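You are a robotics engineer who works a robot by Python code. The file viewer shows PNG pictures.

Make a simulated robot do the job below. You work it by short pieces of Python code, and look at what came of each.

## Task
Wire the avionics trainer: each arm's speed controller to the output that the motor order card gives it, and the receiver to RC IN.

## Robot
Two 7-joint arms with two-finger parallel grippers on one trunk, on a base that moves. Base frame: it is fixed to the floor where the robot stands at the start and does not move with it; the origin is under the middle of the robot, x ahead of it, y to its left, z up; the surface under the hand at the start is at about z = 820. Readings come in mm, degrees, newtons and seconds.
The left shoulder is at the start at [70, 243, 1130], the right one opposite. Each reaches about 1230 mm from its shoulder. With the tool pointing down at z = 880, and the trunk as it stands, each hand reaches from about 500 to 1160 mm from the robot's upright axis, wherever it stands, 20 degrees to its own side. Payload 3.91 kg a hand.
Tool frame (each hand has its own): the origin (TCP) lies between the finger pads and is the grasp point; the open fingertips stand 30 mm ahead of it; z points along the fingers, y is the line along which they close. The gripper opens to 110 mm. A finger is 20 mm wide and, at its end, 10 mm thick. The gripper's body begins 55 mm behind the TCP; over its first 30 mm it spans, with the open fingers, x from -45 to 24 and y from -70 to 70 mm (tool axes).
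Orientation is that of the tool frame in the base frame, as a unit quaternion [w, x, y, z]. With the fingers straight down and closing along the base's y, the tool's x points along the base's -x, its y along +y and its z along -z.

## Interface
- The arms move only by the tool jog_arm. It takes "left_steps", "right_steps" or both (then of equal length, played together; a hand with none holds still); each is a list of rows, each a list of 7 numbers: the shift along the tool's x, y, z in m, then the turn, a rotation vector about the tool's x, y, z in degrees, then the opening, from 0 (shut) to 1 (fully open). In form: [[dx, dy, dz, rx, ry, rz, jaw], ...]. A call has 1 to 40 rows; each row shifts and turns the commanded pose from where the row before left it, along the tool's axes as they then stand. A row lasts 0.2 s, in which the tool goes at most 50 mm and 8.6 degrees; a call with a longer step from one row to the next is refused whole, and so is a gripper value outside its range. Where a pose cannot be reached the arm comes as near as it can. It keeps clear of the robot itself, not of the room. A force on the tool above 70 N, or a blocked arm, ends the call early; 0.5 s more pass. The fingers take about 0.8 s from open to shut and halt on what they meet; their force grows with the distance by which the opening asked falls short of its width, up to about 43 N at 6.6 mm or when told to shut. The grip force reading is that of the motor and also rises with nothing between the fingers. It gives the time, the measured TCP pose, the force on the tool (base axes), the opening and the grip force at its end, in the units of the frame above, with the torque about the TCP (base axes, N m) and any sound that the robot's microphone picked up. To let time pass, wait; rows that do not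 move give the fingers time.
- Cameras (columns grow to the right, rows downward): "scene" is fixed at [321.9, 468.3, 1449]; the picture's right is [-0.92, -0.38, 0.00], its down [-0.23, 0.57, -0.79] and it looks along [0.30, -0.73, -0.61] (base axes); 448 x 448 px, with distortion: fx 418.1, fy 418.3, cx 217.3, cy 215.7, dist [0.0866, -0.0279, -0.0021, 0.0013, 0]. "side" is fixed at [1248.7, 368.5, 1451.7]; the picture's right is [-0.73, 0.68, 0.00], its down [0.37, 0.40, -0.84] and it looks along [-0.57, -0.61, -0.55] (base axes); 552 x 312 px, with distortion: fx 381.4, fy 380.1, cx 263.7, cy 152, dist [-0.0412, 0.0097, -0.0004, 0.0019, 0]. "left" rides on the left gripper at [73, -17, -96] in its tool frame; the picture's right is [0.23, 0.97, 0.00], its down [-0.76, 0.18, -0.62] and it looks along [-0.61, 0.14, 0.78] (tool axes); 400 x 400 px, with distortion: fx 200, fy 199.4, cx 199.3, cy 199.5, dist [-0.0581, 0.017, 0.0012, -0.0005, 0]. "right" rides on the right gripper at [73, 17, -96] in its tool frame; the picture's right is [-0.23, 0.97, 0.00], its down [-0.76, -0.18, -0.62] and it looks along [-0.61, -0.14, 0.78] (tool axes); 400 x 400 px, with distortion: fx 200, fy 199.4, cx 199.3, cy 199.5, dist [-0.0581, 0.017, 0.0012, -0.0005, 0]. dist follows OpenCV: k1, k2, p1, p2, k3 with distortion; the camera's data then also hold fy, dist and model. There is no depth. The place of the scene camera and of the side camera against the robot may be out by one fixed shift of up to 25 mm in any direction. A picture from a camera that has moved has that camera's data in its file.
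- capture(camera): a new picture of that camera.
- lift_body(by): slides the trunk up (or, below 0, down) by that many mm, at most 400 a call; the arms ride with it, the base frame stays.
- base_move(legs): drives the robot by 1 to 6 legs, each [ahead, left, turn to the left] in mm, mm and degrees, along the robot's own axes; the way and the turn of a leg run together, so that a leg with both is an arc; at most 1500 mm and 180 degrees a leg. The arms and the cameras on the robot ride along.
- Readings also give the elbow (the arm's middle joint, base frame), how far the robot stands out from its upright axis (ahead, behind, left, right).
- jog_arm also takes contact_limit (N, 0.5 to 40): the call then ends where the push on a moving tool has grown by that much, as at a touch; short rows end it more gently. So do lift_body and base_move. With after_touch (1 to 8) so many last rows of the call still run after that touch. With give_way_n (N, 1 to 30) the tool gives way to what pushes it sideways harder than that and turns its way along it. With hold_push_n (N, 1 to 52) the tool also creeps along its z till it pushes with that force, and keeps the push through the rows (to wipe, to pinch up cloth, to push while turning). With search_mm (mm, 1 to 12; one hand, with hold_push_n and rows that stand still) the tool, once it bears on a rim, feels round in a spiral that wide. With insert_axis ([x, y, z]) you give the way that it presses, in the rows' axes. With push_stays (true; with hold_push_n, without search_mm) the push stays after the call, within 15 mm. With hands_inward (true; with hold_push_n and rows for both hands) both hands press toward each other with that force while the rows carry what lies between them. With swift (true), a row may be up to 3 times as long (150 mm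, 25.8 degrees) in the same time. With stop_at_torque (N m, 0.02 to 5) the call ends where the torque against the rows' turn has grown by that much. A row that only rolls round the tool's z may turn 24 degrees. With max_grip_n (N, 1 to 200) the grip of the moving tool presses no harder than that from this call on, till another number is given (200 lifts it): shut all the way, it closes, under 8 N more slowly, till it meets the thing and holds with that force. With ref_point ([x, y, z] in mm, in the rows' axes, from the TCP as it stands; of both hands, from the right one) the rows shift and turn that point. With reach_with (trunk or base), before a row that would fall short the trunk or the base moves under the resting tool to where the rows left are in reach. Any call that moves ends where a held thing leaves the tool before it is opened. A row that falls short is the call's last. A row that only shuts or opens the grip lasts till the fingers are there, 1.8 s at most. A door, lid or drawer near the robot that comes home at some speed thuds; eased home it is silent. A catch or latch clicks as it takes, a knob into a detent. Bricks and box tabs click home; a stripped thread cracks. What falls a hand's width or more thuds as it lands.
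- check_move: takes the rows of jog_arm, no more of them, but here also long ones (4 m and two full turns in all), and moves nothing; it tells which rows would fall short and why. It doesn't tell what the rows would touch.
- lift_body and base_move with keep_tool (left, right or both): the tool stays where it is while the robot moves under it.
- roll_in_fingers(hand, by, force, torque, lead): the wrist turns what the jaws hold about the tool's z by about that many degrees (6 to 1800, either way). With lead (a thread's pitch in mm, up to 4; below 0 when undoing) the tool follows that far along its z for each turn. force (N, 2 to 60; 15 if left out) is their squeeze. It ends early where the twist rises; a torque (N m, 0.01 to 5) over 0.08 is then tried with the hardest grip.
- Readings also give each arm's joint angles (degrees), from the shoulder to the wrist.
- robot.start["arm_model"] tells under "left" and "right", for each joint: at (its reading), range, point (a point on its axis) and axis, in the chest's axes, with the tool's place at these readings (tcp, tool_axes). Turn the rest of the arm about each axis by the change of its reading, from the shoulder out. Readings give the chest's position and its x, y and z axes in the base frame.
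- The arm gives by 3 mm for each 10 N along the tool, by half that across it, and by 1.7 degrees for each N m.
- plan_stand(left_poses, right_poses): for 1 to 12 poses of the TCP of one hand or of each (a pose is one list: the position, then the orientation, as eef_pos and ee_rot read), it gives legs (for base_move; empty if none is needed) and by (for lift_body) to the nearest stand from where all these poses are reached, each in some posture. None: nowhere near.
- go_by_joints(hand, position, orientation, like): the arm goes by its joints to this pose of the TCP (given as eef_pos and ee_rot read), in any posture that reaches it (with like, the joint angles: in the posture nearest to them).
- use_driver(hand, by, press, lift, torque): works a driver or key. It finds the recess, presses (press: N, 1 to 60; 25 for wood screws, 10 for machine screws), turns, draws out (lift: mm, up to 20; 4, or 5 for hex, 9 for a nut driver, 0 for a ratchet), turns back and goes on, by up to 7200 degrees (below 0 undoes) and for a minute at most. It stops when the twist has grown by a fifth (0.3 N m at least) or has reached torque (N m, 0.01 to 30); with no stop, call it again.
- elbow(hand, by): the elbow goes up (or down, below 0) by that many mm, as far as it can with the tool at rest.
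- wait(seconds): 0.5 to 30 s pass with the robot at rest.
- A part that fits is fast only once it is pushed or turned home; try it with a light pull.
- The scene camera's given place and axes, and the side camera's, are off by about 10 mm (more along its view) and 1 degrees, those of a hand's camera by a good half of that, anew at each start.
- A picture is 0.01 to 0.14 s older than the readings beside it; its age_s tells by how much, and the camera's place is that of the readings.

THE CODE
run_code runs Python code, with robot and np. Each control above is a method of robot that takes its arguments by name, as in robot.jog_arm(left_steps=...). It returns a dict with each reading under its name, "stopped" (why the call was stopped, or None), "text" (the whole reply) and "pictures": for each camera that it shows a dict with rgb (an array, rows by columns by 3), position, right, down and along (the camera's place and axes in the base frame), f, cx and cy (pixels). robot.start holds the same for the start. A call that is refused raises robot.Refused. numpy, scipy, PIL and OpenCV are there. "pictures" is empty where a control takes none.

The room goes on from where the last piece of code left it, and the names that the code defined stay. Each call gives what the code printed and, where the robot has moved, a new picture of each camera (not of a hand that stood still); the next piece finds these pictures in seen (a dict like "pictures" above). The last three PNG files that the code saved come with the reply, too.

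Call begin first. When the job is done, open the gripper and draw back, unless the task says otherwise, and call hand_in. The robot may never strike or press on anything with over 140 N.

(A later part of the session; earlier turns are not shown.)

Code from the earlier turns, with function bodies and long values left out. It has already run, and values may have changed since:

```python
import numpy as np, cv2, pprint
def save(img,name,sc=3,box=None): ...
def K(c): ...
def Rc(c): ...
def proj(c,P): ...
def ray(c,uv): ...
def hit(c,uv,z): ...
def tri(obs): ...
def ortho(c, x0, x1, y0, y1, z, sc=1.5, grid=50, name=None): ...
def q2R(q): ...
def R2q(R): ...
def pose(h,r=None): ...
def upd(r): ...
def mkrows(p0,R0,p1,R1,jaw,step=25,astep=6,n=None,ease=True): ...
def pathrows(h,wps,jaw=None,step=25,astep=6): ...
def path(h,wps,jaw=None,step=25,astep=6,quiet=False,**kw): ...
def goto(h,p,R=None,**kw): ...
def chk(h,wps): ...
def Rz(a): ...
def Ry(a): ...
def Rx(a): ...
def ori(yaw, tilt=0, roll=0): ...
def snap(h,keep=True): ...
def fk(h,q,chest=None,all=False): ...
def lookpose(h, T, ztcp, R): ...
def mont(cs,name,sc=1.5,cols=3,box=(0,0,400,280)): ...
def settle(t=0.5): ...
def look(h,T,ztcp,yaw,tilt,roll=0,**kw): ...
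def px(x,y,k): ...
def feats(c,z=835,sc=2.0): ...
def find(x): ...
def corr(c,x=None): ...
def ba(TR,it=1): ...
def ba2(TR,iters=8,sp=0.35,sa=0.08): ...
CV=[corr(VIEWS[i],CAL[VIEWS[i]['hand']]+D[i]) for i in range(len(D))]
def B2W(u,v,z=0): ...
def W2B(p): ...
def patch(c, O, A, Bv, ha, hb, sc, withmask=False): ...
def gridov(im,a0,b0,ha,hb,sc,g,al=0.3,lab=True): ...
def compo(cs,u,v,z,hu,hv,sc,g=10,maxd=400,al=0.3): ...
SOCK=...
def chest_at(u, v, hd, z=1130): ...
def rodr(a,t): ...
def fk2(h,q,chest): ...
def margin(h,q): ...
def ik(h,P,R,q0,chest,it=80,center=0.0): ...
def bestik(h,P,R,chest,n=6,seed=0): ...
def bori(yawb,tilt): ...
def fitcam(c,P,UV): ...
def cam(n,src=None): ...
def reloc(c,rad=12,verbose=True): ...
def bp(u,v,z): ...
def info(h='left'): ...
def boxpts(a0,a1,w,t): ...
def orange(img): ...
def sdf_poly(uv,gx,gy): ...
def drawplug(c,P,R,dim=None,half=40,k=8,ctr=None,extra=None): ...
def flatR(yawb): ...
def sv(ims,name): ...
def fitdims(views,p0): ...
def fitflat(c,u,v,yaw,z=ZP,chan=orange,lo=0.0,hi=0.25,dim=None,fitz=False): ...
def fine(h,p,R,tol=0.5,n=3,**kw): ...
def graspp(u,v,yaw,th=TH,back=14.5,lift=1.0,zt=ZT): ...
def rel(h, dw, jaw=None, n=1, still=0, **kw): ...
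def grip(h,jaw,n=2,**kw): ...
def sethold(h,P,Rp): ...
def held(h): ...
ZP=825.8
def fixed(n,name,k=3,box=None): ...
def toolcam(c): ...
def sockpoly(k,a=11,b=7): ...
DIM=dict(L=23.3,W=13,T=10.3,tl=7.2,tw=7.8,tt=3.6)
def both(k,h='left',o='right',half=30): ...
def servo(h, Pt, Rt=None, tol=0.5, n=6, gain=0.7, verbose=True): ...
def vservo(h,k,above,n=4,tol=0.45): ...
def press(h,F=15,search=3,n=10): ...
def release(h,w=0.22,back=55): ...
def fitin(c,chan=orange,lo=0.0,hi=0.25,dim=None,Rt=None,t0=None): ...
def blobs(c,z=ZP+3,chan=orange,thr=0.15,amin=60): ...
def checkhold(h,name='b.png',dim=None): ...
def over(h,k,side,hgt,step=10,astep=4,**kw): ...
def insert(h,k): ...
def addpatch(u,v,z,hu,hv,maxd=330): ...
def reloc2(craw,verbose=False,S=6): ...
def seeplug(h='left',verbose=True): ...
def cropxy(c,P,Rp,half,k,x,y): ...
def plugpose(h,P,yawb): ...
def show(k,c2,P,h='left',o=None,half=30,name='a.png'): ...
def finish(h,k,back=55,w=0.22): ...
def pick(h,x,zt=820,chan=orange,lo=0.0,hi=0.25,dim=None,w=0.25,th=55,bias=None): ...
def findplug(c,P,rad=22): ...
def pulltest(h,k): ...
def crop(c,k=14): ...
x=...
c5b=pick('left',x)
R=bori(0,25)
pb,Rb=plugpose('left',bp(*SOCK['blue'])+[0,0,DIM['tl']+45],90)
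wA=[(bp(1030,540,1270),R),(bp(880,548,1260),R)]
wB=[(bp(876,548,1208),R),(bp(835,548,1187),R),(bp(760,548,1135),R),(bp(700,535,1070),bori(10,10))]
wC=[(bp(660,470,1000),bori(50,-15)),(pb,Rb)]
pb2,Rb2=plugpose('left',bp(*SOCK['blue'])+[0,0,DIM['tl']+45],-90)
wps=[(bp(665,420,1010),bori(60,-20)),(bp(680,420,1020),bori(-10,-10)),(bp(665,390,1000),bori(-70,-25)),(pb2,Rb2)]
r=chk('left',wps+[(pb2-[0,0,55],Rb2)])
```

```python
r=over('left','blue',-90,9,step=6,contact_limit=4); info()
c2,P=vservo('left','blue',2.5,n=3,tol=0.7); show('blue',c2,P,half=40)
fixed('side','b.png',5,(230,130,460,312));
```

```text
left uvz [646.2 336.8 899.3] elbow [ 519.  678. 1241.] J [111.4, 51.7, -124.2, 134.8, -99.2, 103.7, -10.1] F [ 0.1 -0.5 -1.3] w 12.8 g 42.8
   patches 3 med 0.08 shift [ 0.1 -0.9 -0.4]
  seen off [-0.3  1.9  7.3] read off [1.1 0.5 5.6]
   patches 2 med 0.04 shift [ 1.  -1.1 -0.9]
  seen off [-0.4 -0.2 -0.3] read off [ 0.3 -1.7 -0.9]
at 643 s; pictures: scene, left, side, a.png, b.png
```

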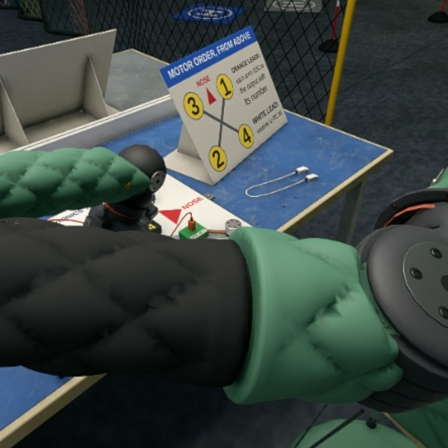

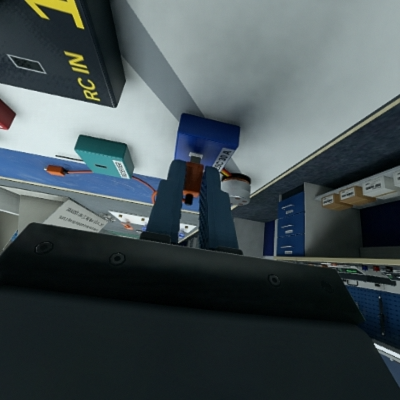

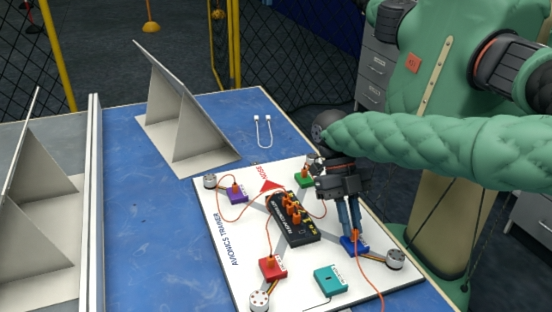

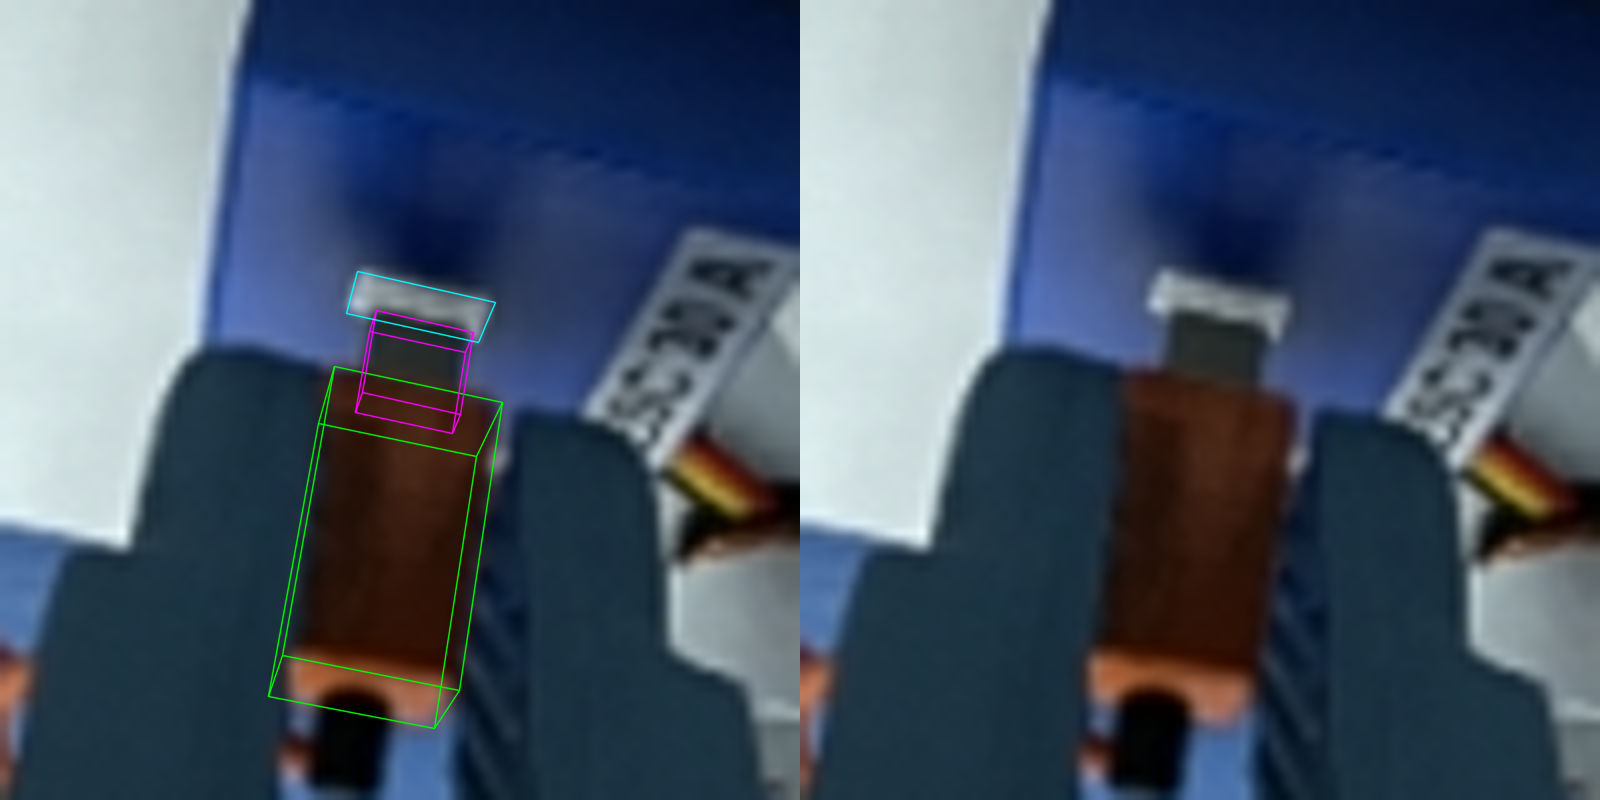

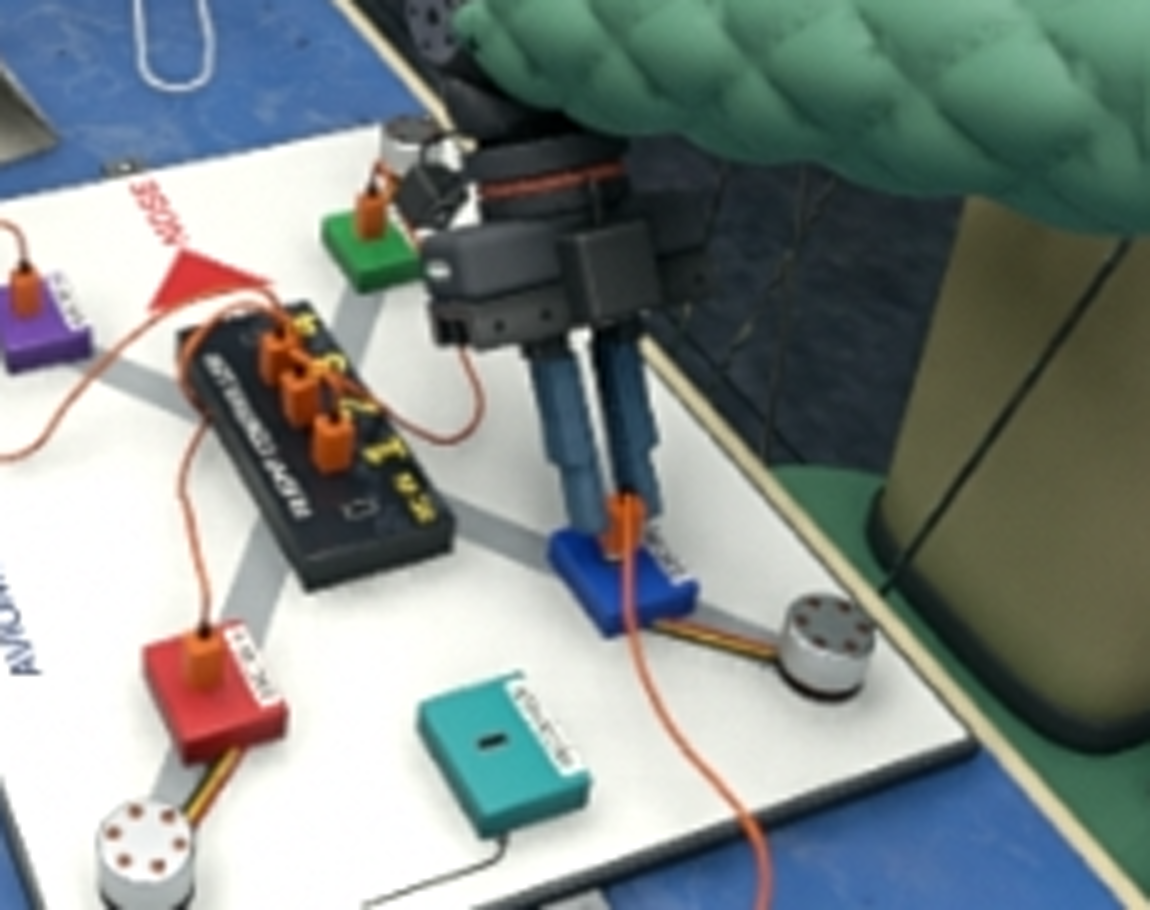

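```python
ok,d=insert('left','blue')
if ok and d[2]<2.0:
    finish('left','blue',back=55,w=0.2)
    goto('left',bp(660,330,1010),bori(-80,-25),quiet=True,step=12)
    p,R=graspp(840,548,5,lift=80)
    wps=[(bp(760,500,1010),bori(-10,25)),(p,R)]
    r=chk('left',wps+[(p-[0,0,80],R)])
    if 'every row' in r['text']:
        path('left',wps,jaw=0.3,quiet=True,step=15,astep=5); settle(); info()
        c=corr(snap('left',False)); print(blobs(c)); save(c['rgb'],'b.png')
```

```text
STOPPED: stopped in row 10 (left hand): it sank and bears again, or is held from two sides; the commanded pose is now the measured one
heard: snap
the left tool went since the first touch: [-0.1, -1.1, -5.9]
   patches 3 med 0.3 shift [ 1.3 -0.6 -1.3]
plug over socket [0.3 0.7 0.1]
pull Fz [0.43, -4.38] plug over socket [0.1 0.6 0.2]
force before release [-3.8  2.6  9. ]
left uvz [646.5 305.4 919.2] elbow [ 550.  652. 1249.] J [110.9, 47.4, -121.2, 134.3, -95.2, 106.7, -6.3] F [-0.1  0.6 -0.5] w 21.5 g 0.1
every row is in reach
left uvz [807.5 544.9 923.1] elbow [ 244.  814. 1125.] J [100.3, 86.8, -112.4, 125.1, -147.7, 46.7, 69.5] F [ 0.7 -0.7 -0.8] w 32.8 g 0.0
[([849.4, 546.3], np.float64(6.9), 256), ([832.9, 349.2], np.float64(103.6), 1451)]
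at 663 s; pictures: scene, left, side, a.png, b.png
```

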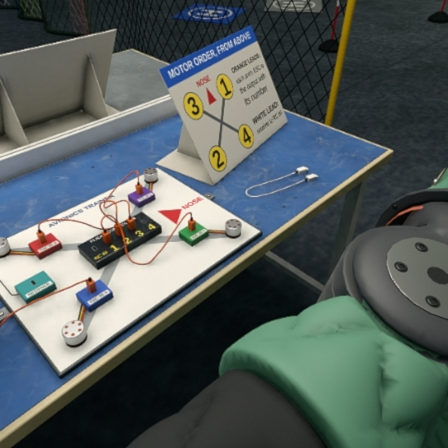

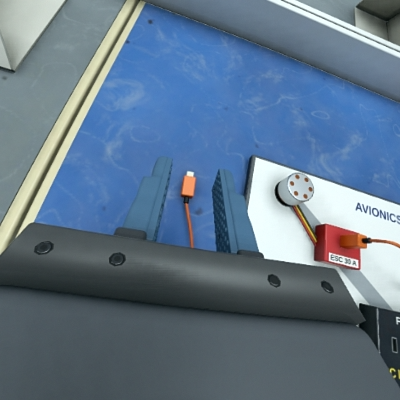

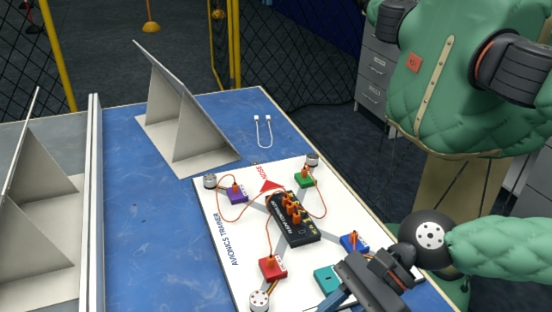

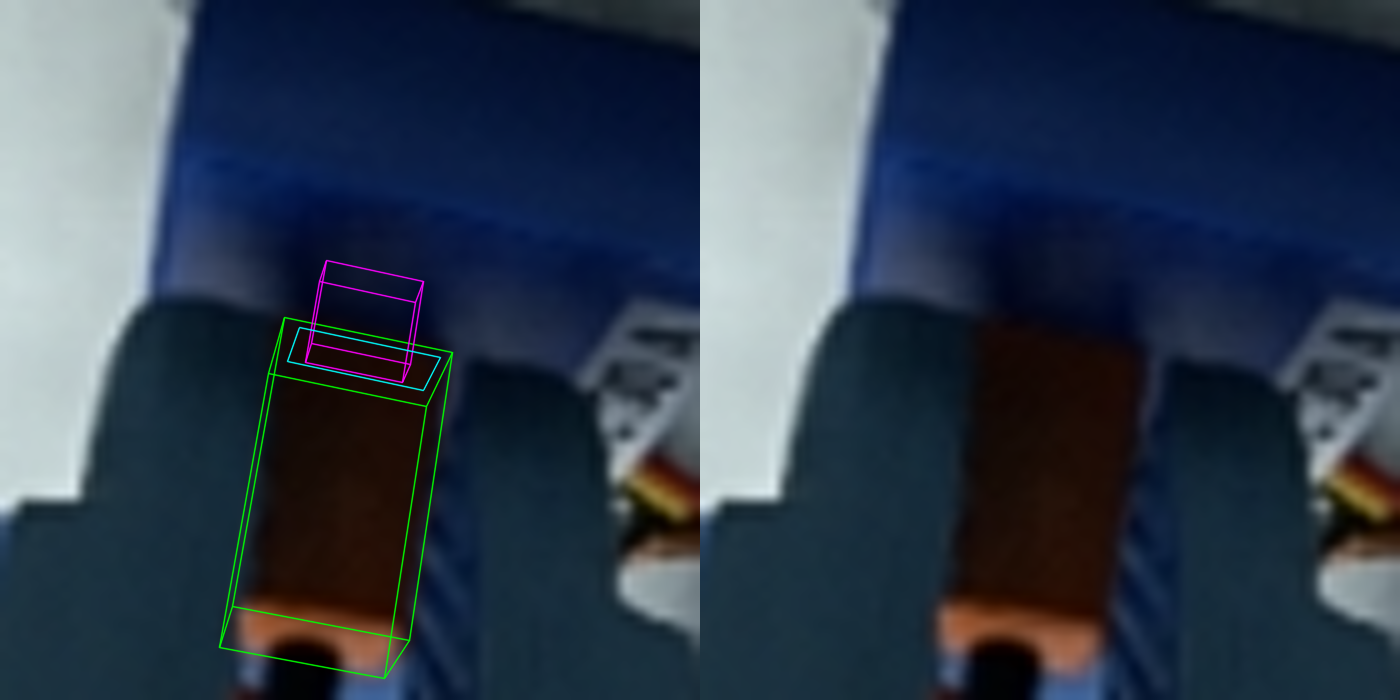

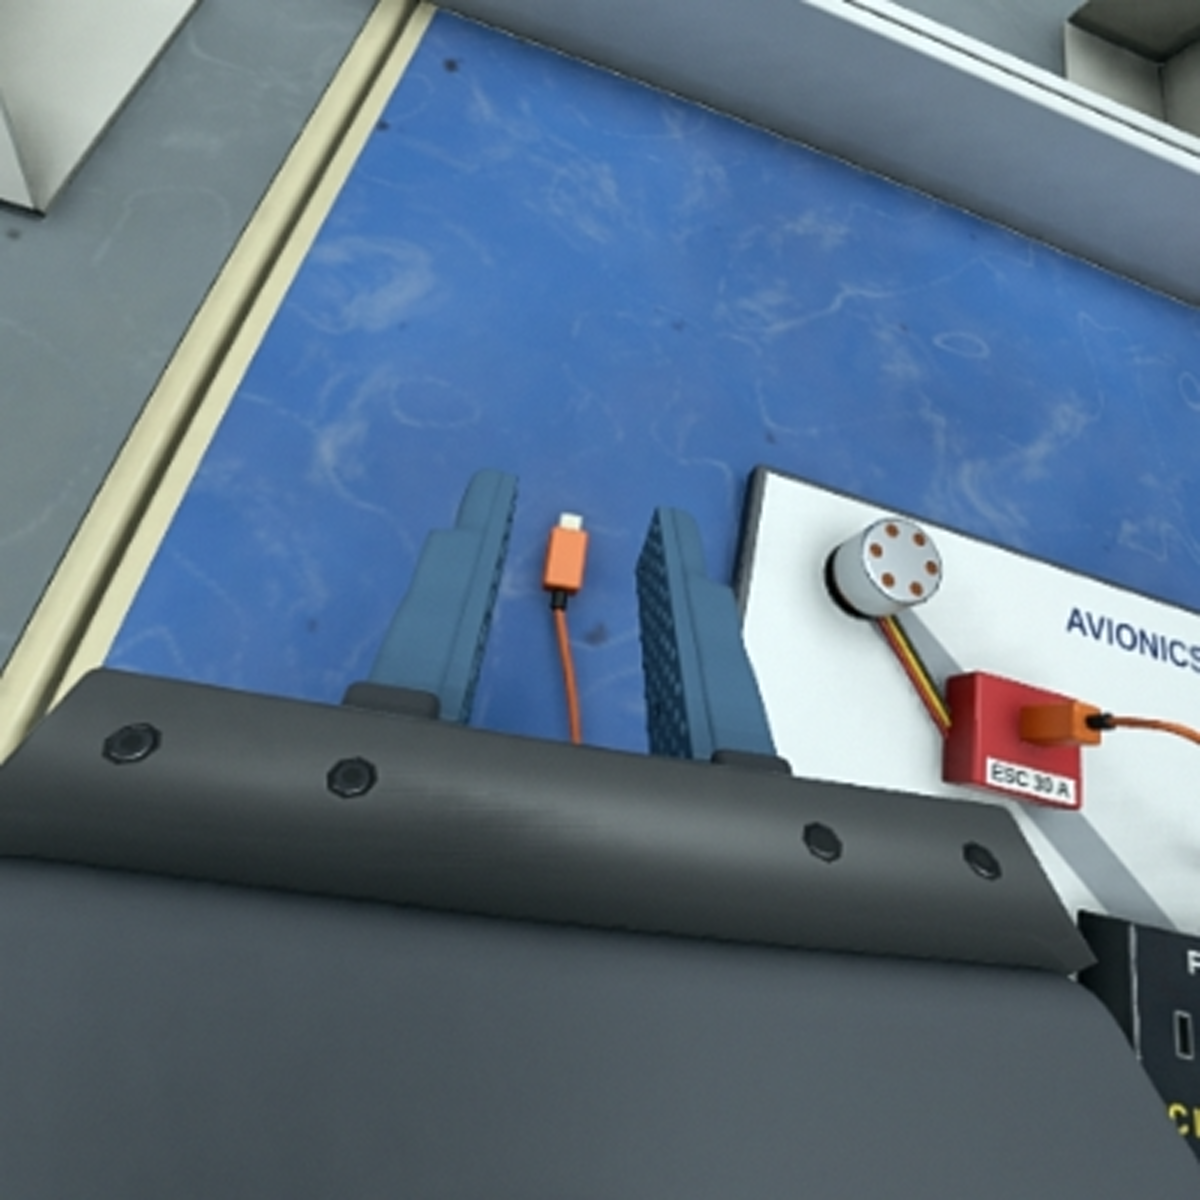

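```python
x=fitflat(c,861,547.5,7); print(x)
p,R=graspp(*x,lift=45); goto('left',p,R,quiet=True,step=10,jaw=0.25)
c5b=pick('left',x)
if c5b is not None:
    p,R=pose('left')
    p4,R4=plugpose('left',bp(*SOCK['4'])+[0,0,DIM['tl']+55],-90)
    wA=[(p+B2W(-20,-10,70),R),(bp(740,470,1030),bori(0,20)),(bp(660,370,1110),bori(-20,-5)),(bp(630,240,1060),bori(-60,-25)),(bp(630,150,990),R4)]
    wB=[(bp(690,150,965),R4),(p4,R4)]
    r=chk('left',wA+wB+[(p4-[0,0,65],R4)])
    if 'every row' in r['text']:
        path('left',wA,step=7,astep=4,quiet=True); settle(); info()
        fixed('side','b.png',5,(200,110,430,292))
        path('left',wB,step=6,astep=4,quiet=True); settle(); info()
        fixed('side','c.png',5,(200,110,430,292))
```

```text
[862.41827706 547.15986522   6.51712836]
fit [861.7 546.7   7.6]
to go [  0.1  -2.  -10.6]
STOPPED: stopped in row 10 (left hand): the force on the tool changed by as much as was asked; the commanded pose now lies on the row's line, as far along as the tool got
corner z 819.7
left uvz [829.6 541.5 847.9] elbow [ 291.  799. 1126.] J [97.5, 81.3, -118.8, 120.7, -159.2, 45.4, 82.3] F [-0.4 -0.5  0.6] w 12.7 g 43.0
in hand [ 0.2 -0.1]
every row is in reach
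left uvz [631.6 149.7 987.2] elbow [ 617.  498. 1350.] J [118.9, 28.2, -117.4, 130.5, -76.0, 99.7, 3.5] F [ 0.4 -0.2  0.2] w 12.7 g 43.5
left uvz [732.9 156.1 949.9] elbow [ 632.  490. 1322.] J [115.0, 27.5, -120.7, 118.8, -82.7, 98.8, -6.4] F [ 0.1 -0.7  0.2] w 12.7 g 43.0
at 699 s; pictures: scene, left, side, a.png, b.png, c.png
```

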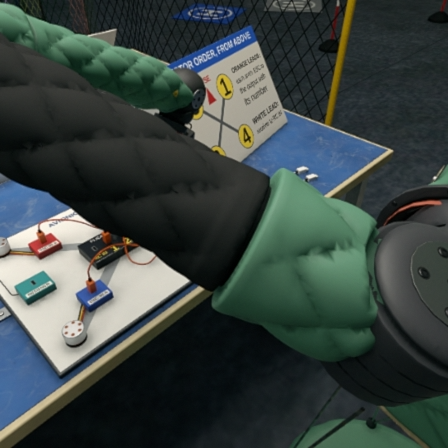

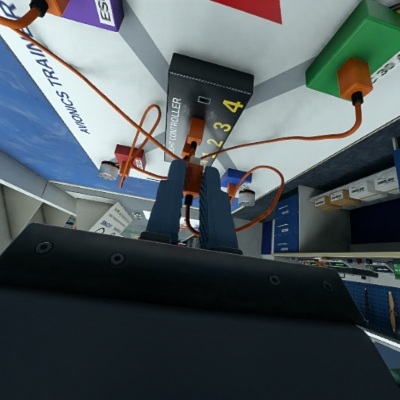

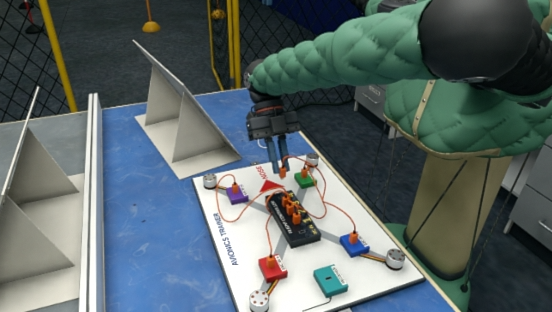

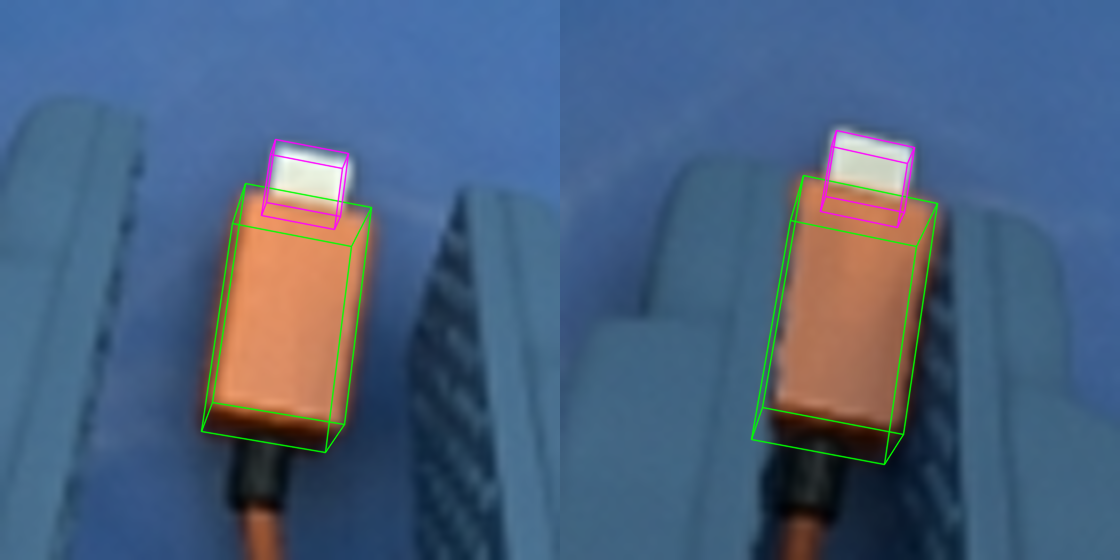

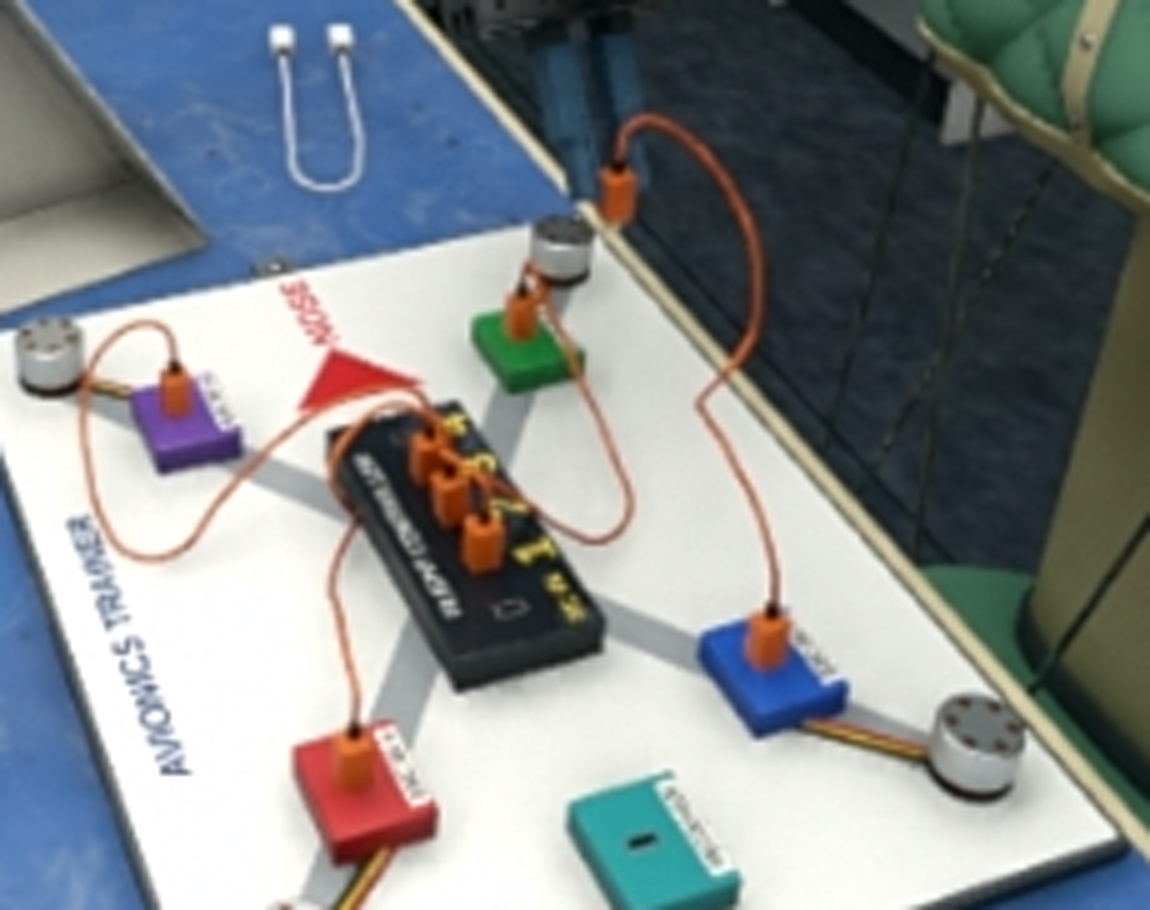

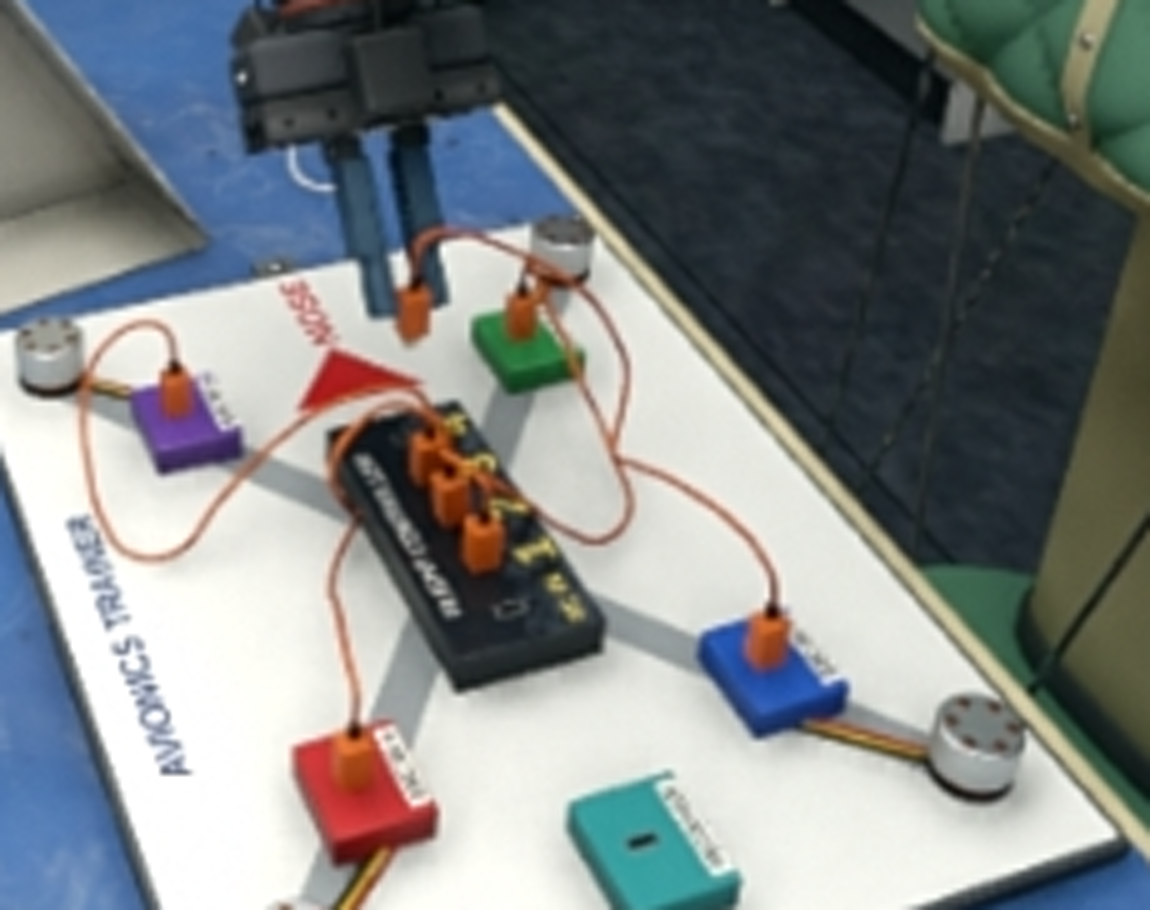

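```python
r=over('left','4',-90,9,step=5,contact_limit=3); info()
if not r['stopped']:
    c2,P=vservo('left','4',2.5,n=3,tol=0.7); show('4',c2,P,half=40)
fixed('side','b.png',5,(200,110,430,292)); save(snap('left',False)['rgb'],'c.png')
```

```text
left uvz [735.6 157.2 904.1] elbow [ 648.  490. 1296.] J [111.7, 26.7, -122.6, 118.1, -85.6, 96.5, -5.3] F [-1.   0.3  0.4] w 12.7 g 42.4
   patches 4 med 0.06 shift [ 0.2 -1.3 -0.8]
  seen off [0.1 2.8 8.3] read off [1.1 0.7 6.6]
   patches 3 med 0.05 shift [ 0.1 -0.3 -0.7]
  seen off [-0.6 -0.2 -0.5] read off [-0.3 -2.4 -1.2]
at 703 s; pictures: scene, left, side, a.png, b.png, c.png
```

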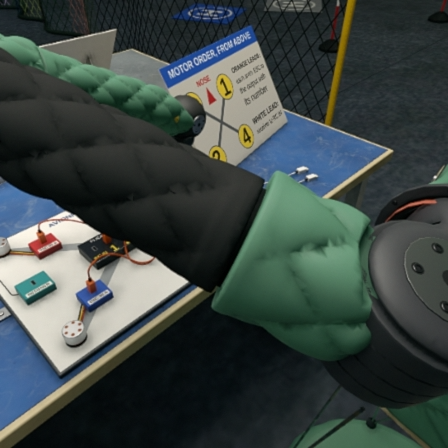

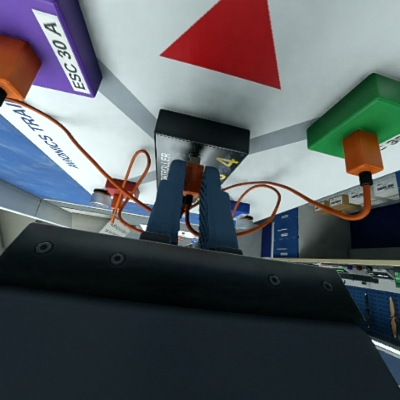

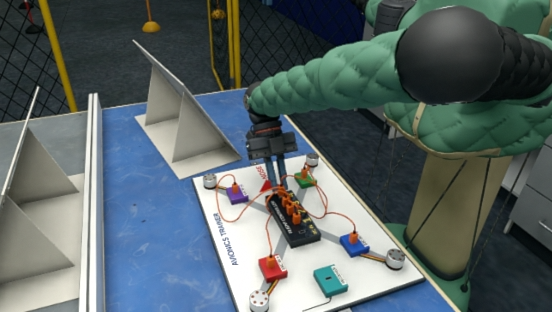

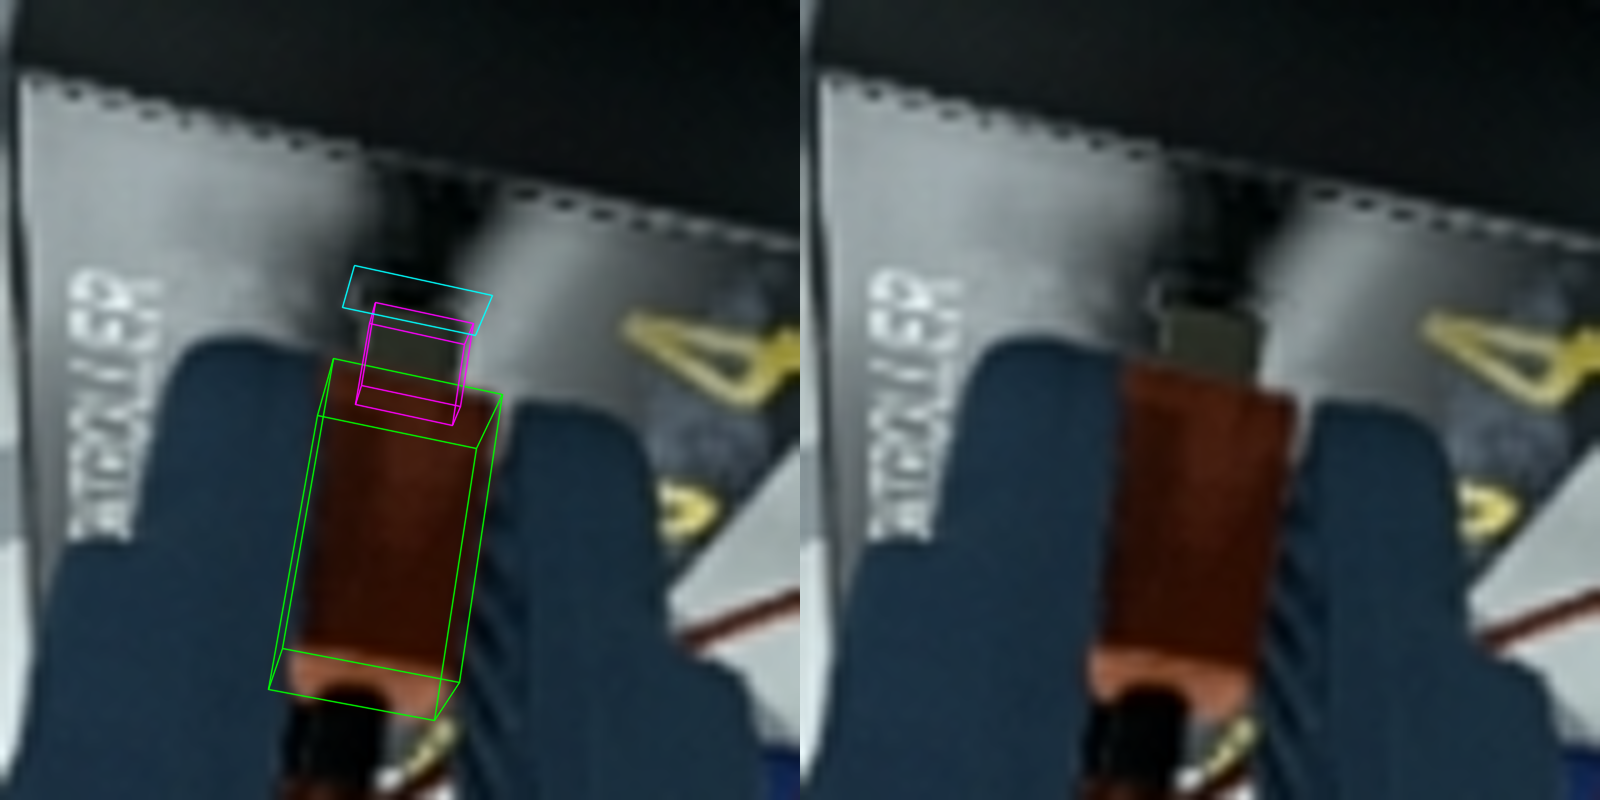

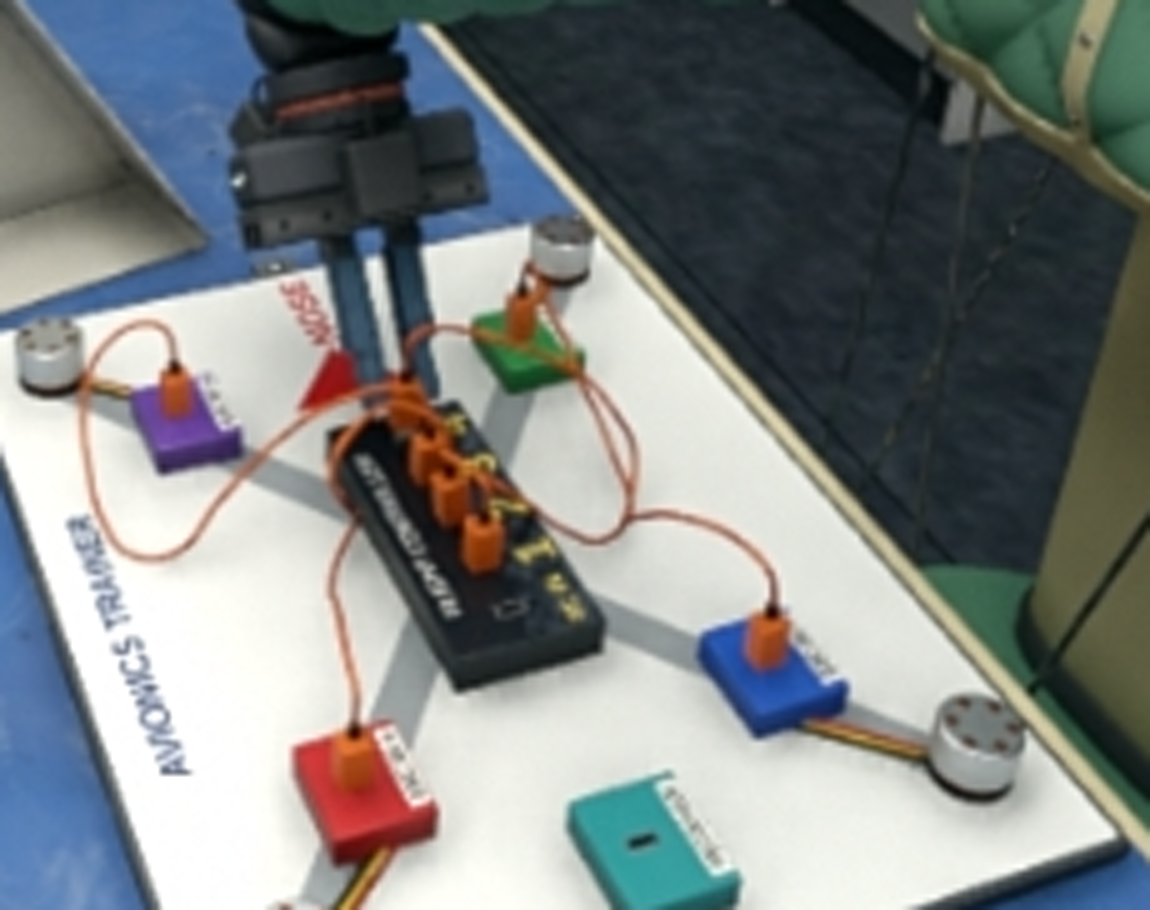

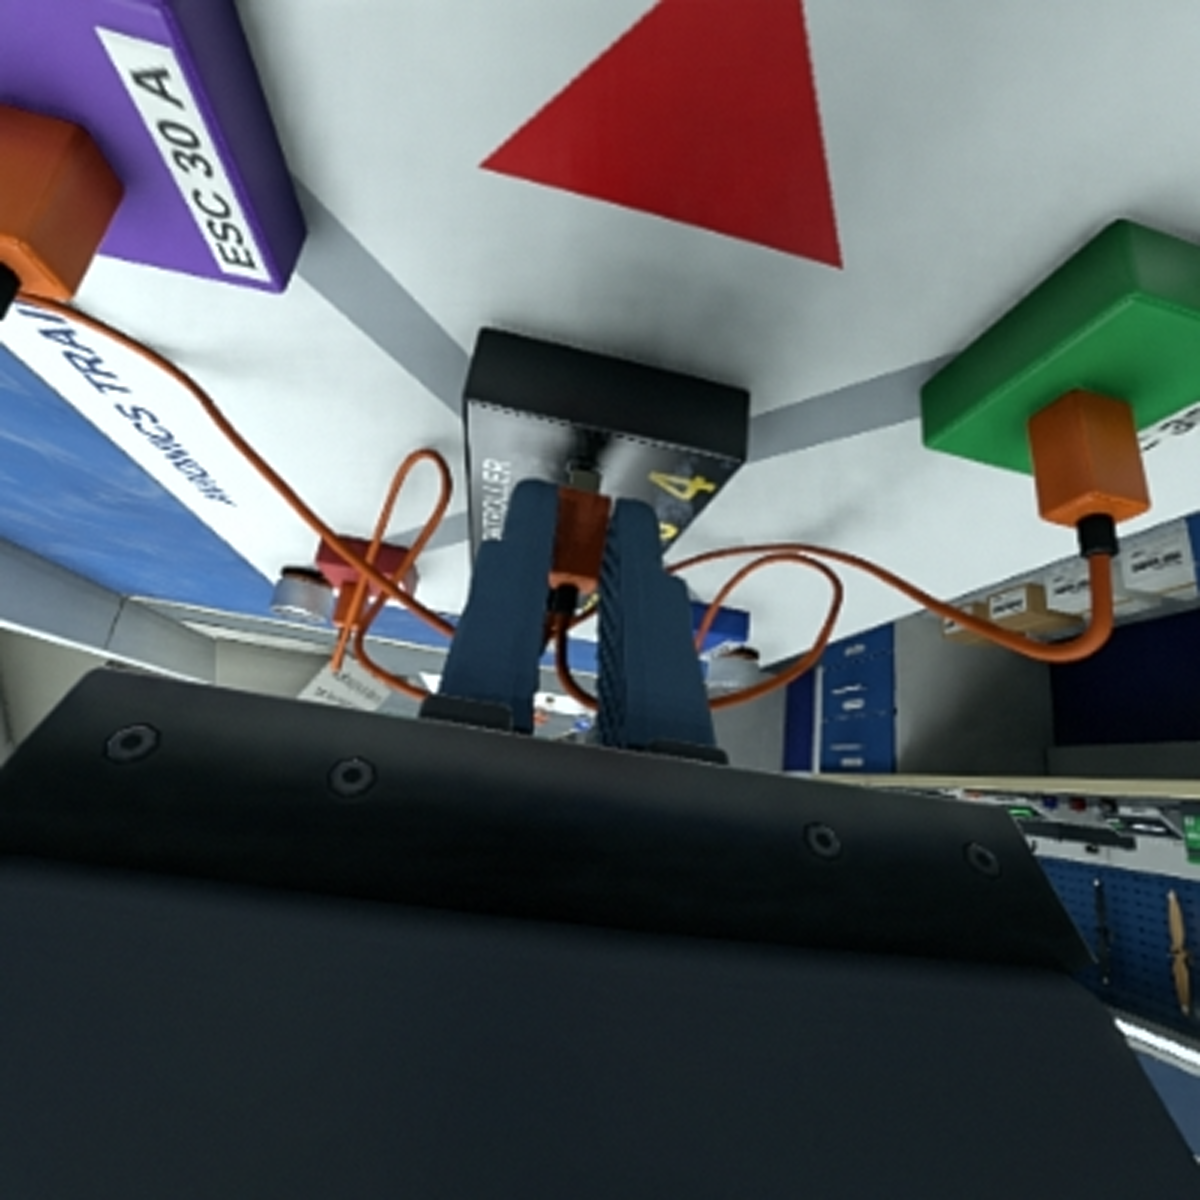

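```python
ok,d=insert('left','4')
if ok and d[2]<2.0:
    finish('left','4',back=48,w=0.19)
    goto('left',bp(720,130,1010),bori(-90,-25),quiet=True,step=10); settle(); info()
    fixed('side','b.png',5,(200,110,430,292))
def white(img):
    f=img.astype(np.float32); return f[...,0]/(f[...,2]+10)
c=CV[22]; DIMW=dict(DIM,tw=10.8)
print(white(c['rgb'])[90,150],white(c['rgb'])[88,207])
for u,v in((603,-272),(643,-284)):
    xw=fitflat(c,u,v,-106,chan=white,lo=0.6,hi=0.85,dim=DIMW); print(xw)
sv([drawplug(c,bp(xw[0],xw[1],ZP),flatR(xw[2]),DIMW,half=40)[0]],'c.png')
```

```text
STOPPED: stopped in row 10 (left hand): it sank and bears again, or is held from two sides; the commanded pose is now the measured one
heard: snap
the left tool went since the first touch: [-0.6, -1.4, -5.8]
   patches 2 med 0.16 shift [-0.2 -0.6 -1.4]
plug over socket [-0.3 -0.3  0.6]
pull Fz [1.1, -2.22] plug over socket [0.3 0.8 0.4]
force before release [-0.6  4.1 10.2]
left uvz [735.8 123.2 922.8] elbow [ 658.  455. 1303.] J [111.7, 22.9, -120.6, 116.0, -82.7, 99.9, -3.6] F [-0.2  0.2  0.1] w 20.9 g 0.0
left uvz [ 720.5  130.8 1008.9] elbow [ 615.  524. 1330.] J [116.3, 31.1, -113.0, 120.3, -77.6, 96.5, -7.4] F [-0.2 -0.2  0.2] w 20.9 g 0.0
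0.45679012 1.0167364
[ 600.49189349 -268.28589099 -105.74543642]
[ 639.07763506 -279.48791995 -105.92926268]
at 718 s; pictures: scene, left, side, a.png, b.png, c.png
```

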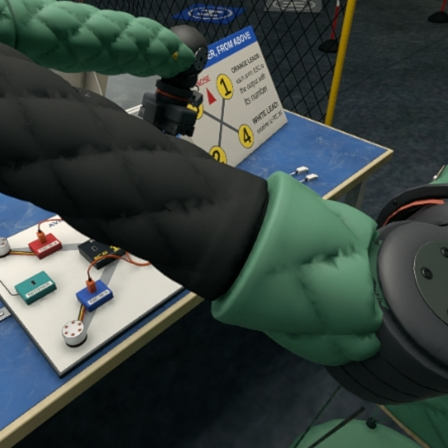

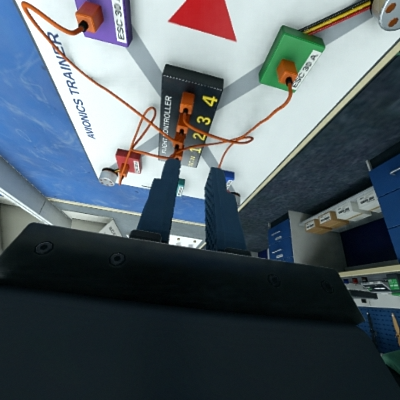

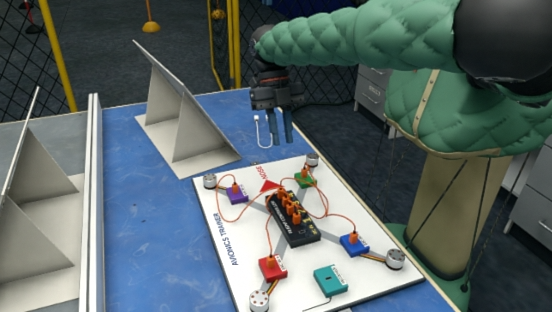

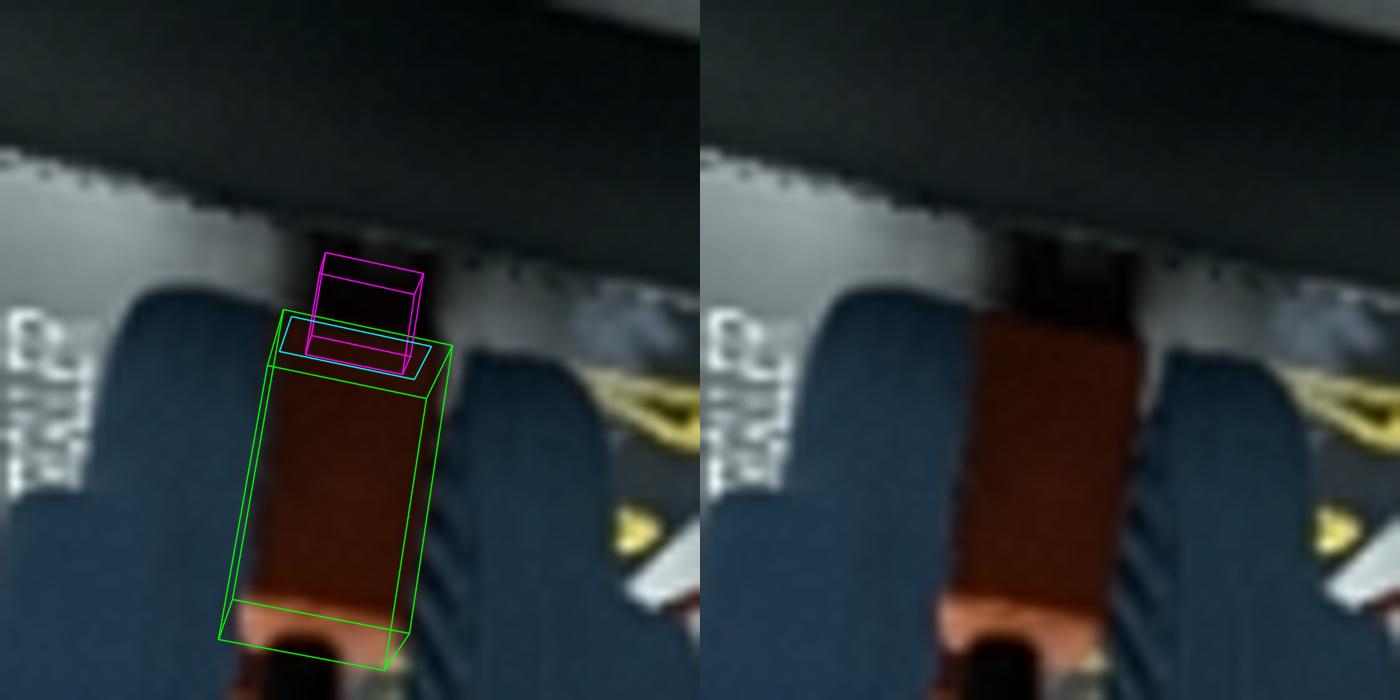

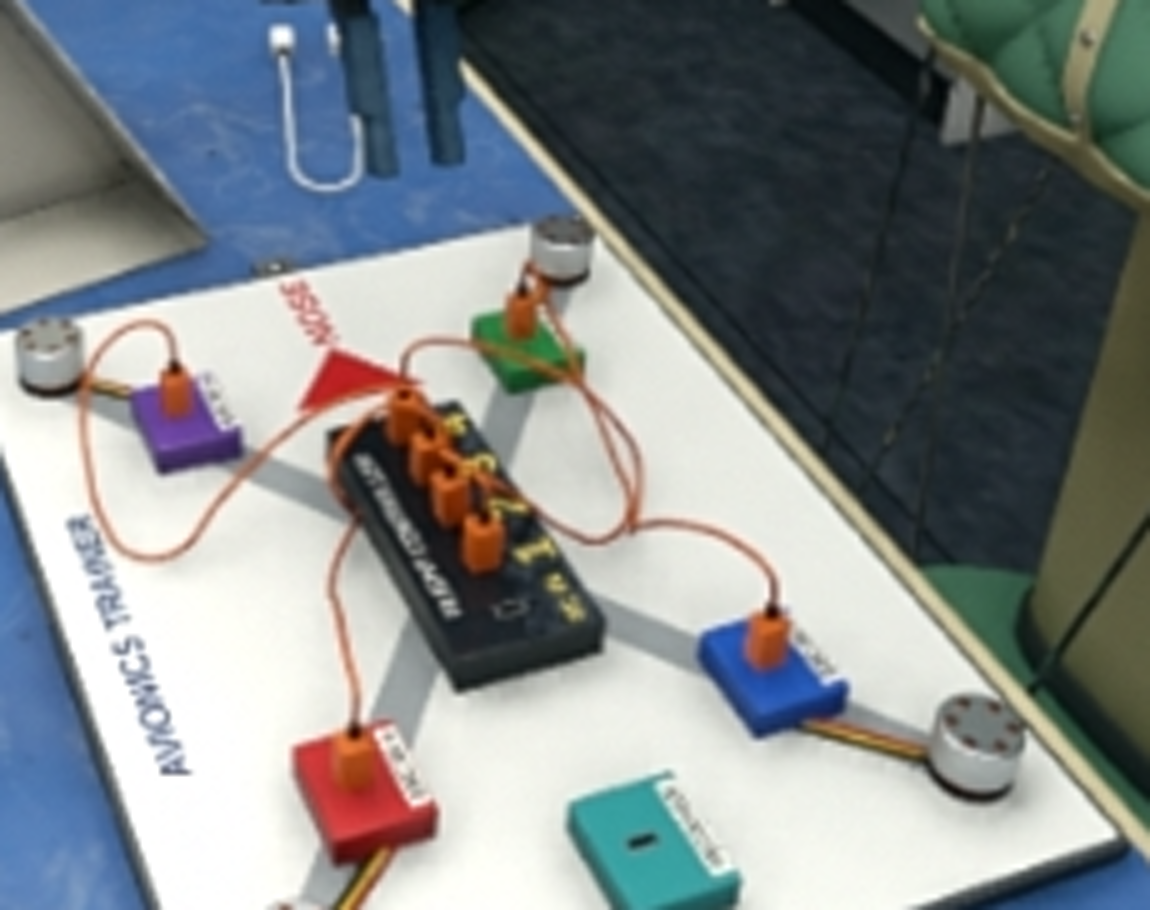

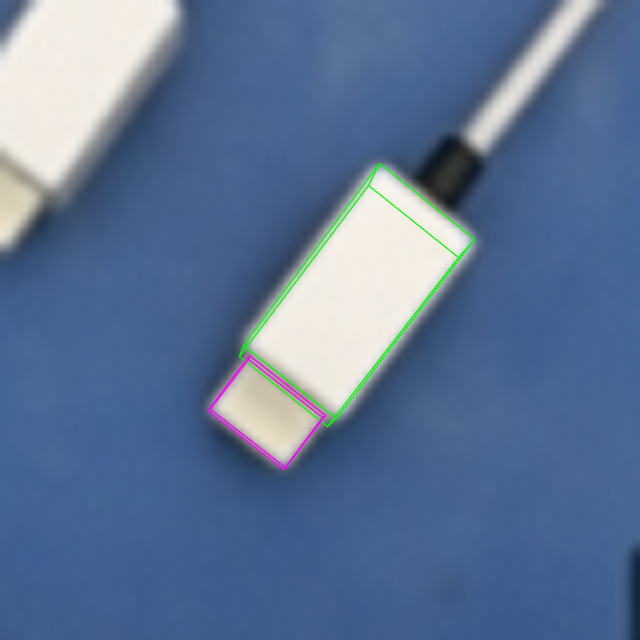

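```python
info('left'); info('right')
fixed('side','a.png',2,None)
fixed('scene','b.png',2,None)
print(DIM, DIMW)
```

```text
left uvz [ 720.5  130.8 1008.9] elbow [ 615.  524. 1330.] J [116.3, 31.1, -113.0, 120.3, -77.6, 96.5, -7.4] F [-0.2 -0.2  0.2] w 20.9 g 0.0
right uvz [ 477.5 -619.9 1147. ] elbow [  23. -733. 1147.] J [90.9, 109.6, -63.6, 125.7, 106.3, -111.4, 9.2] F [ 0.7 -0.3  0.4] w 19.8 g 0.0
{'L': 23.3, 'W': 13, 'T': 10.3, 'tl': 7.2, 'tw': 7.8, 'tt': 3.6} {'L': 23.3, 'W': 13, 'T': 10.3, 'tl': 7.2, 'tw': 10.8, 'tt': 3.6}
at 718 s; pictures: a.png, b.png
```

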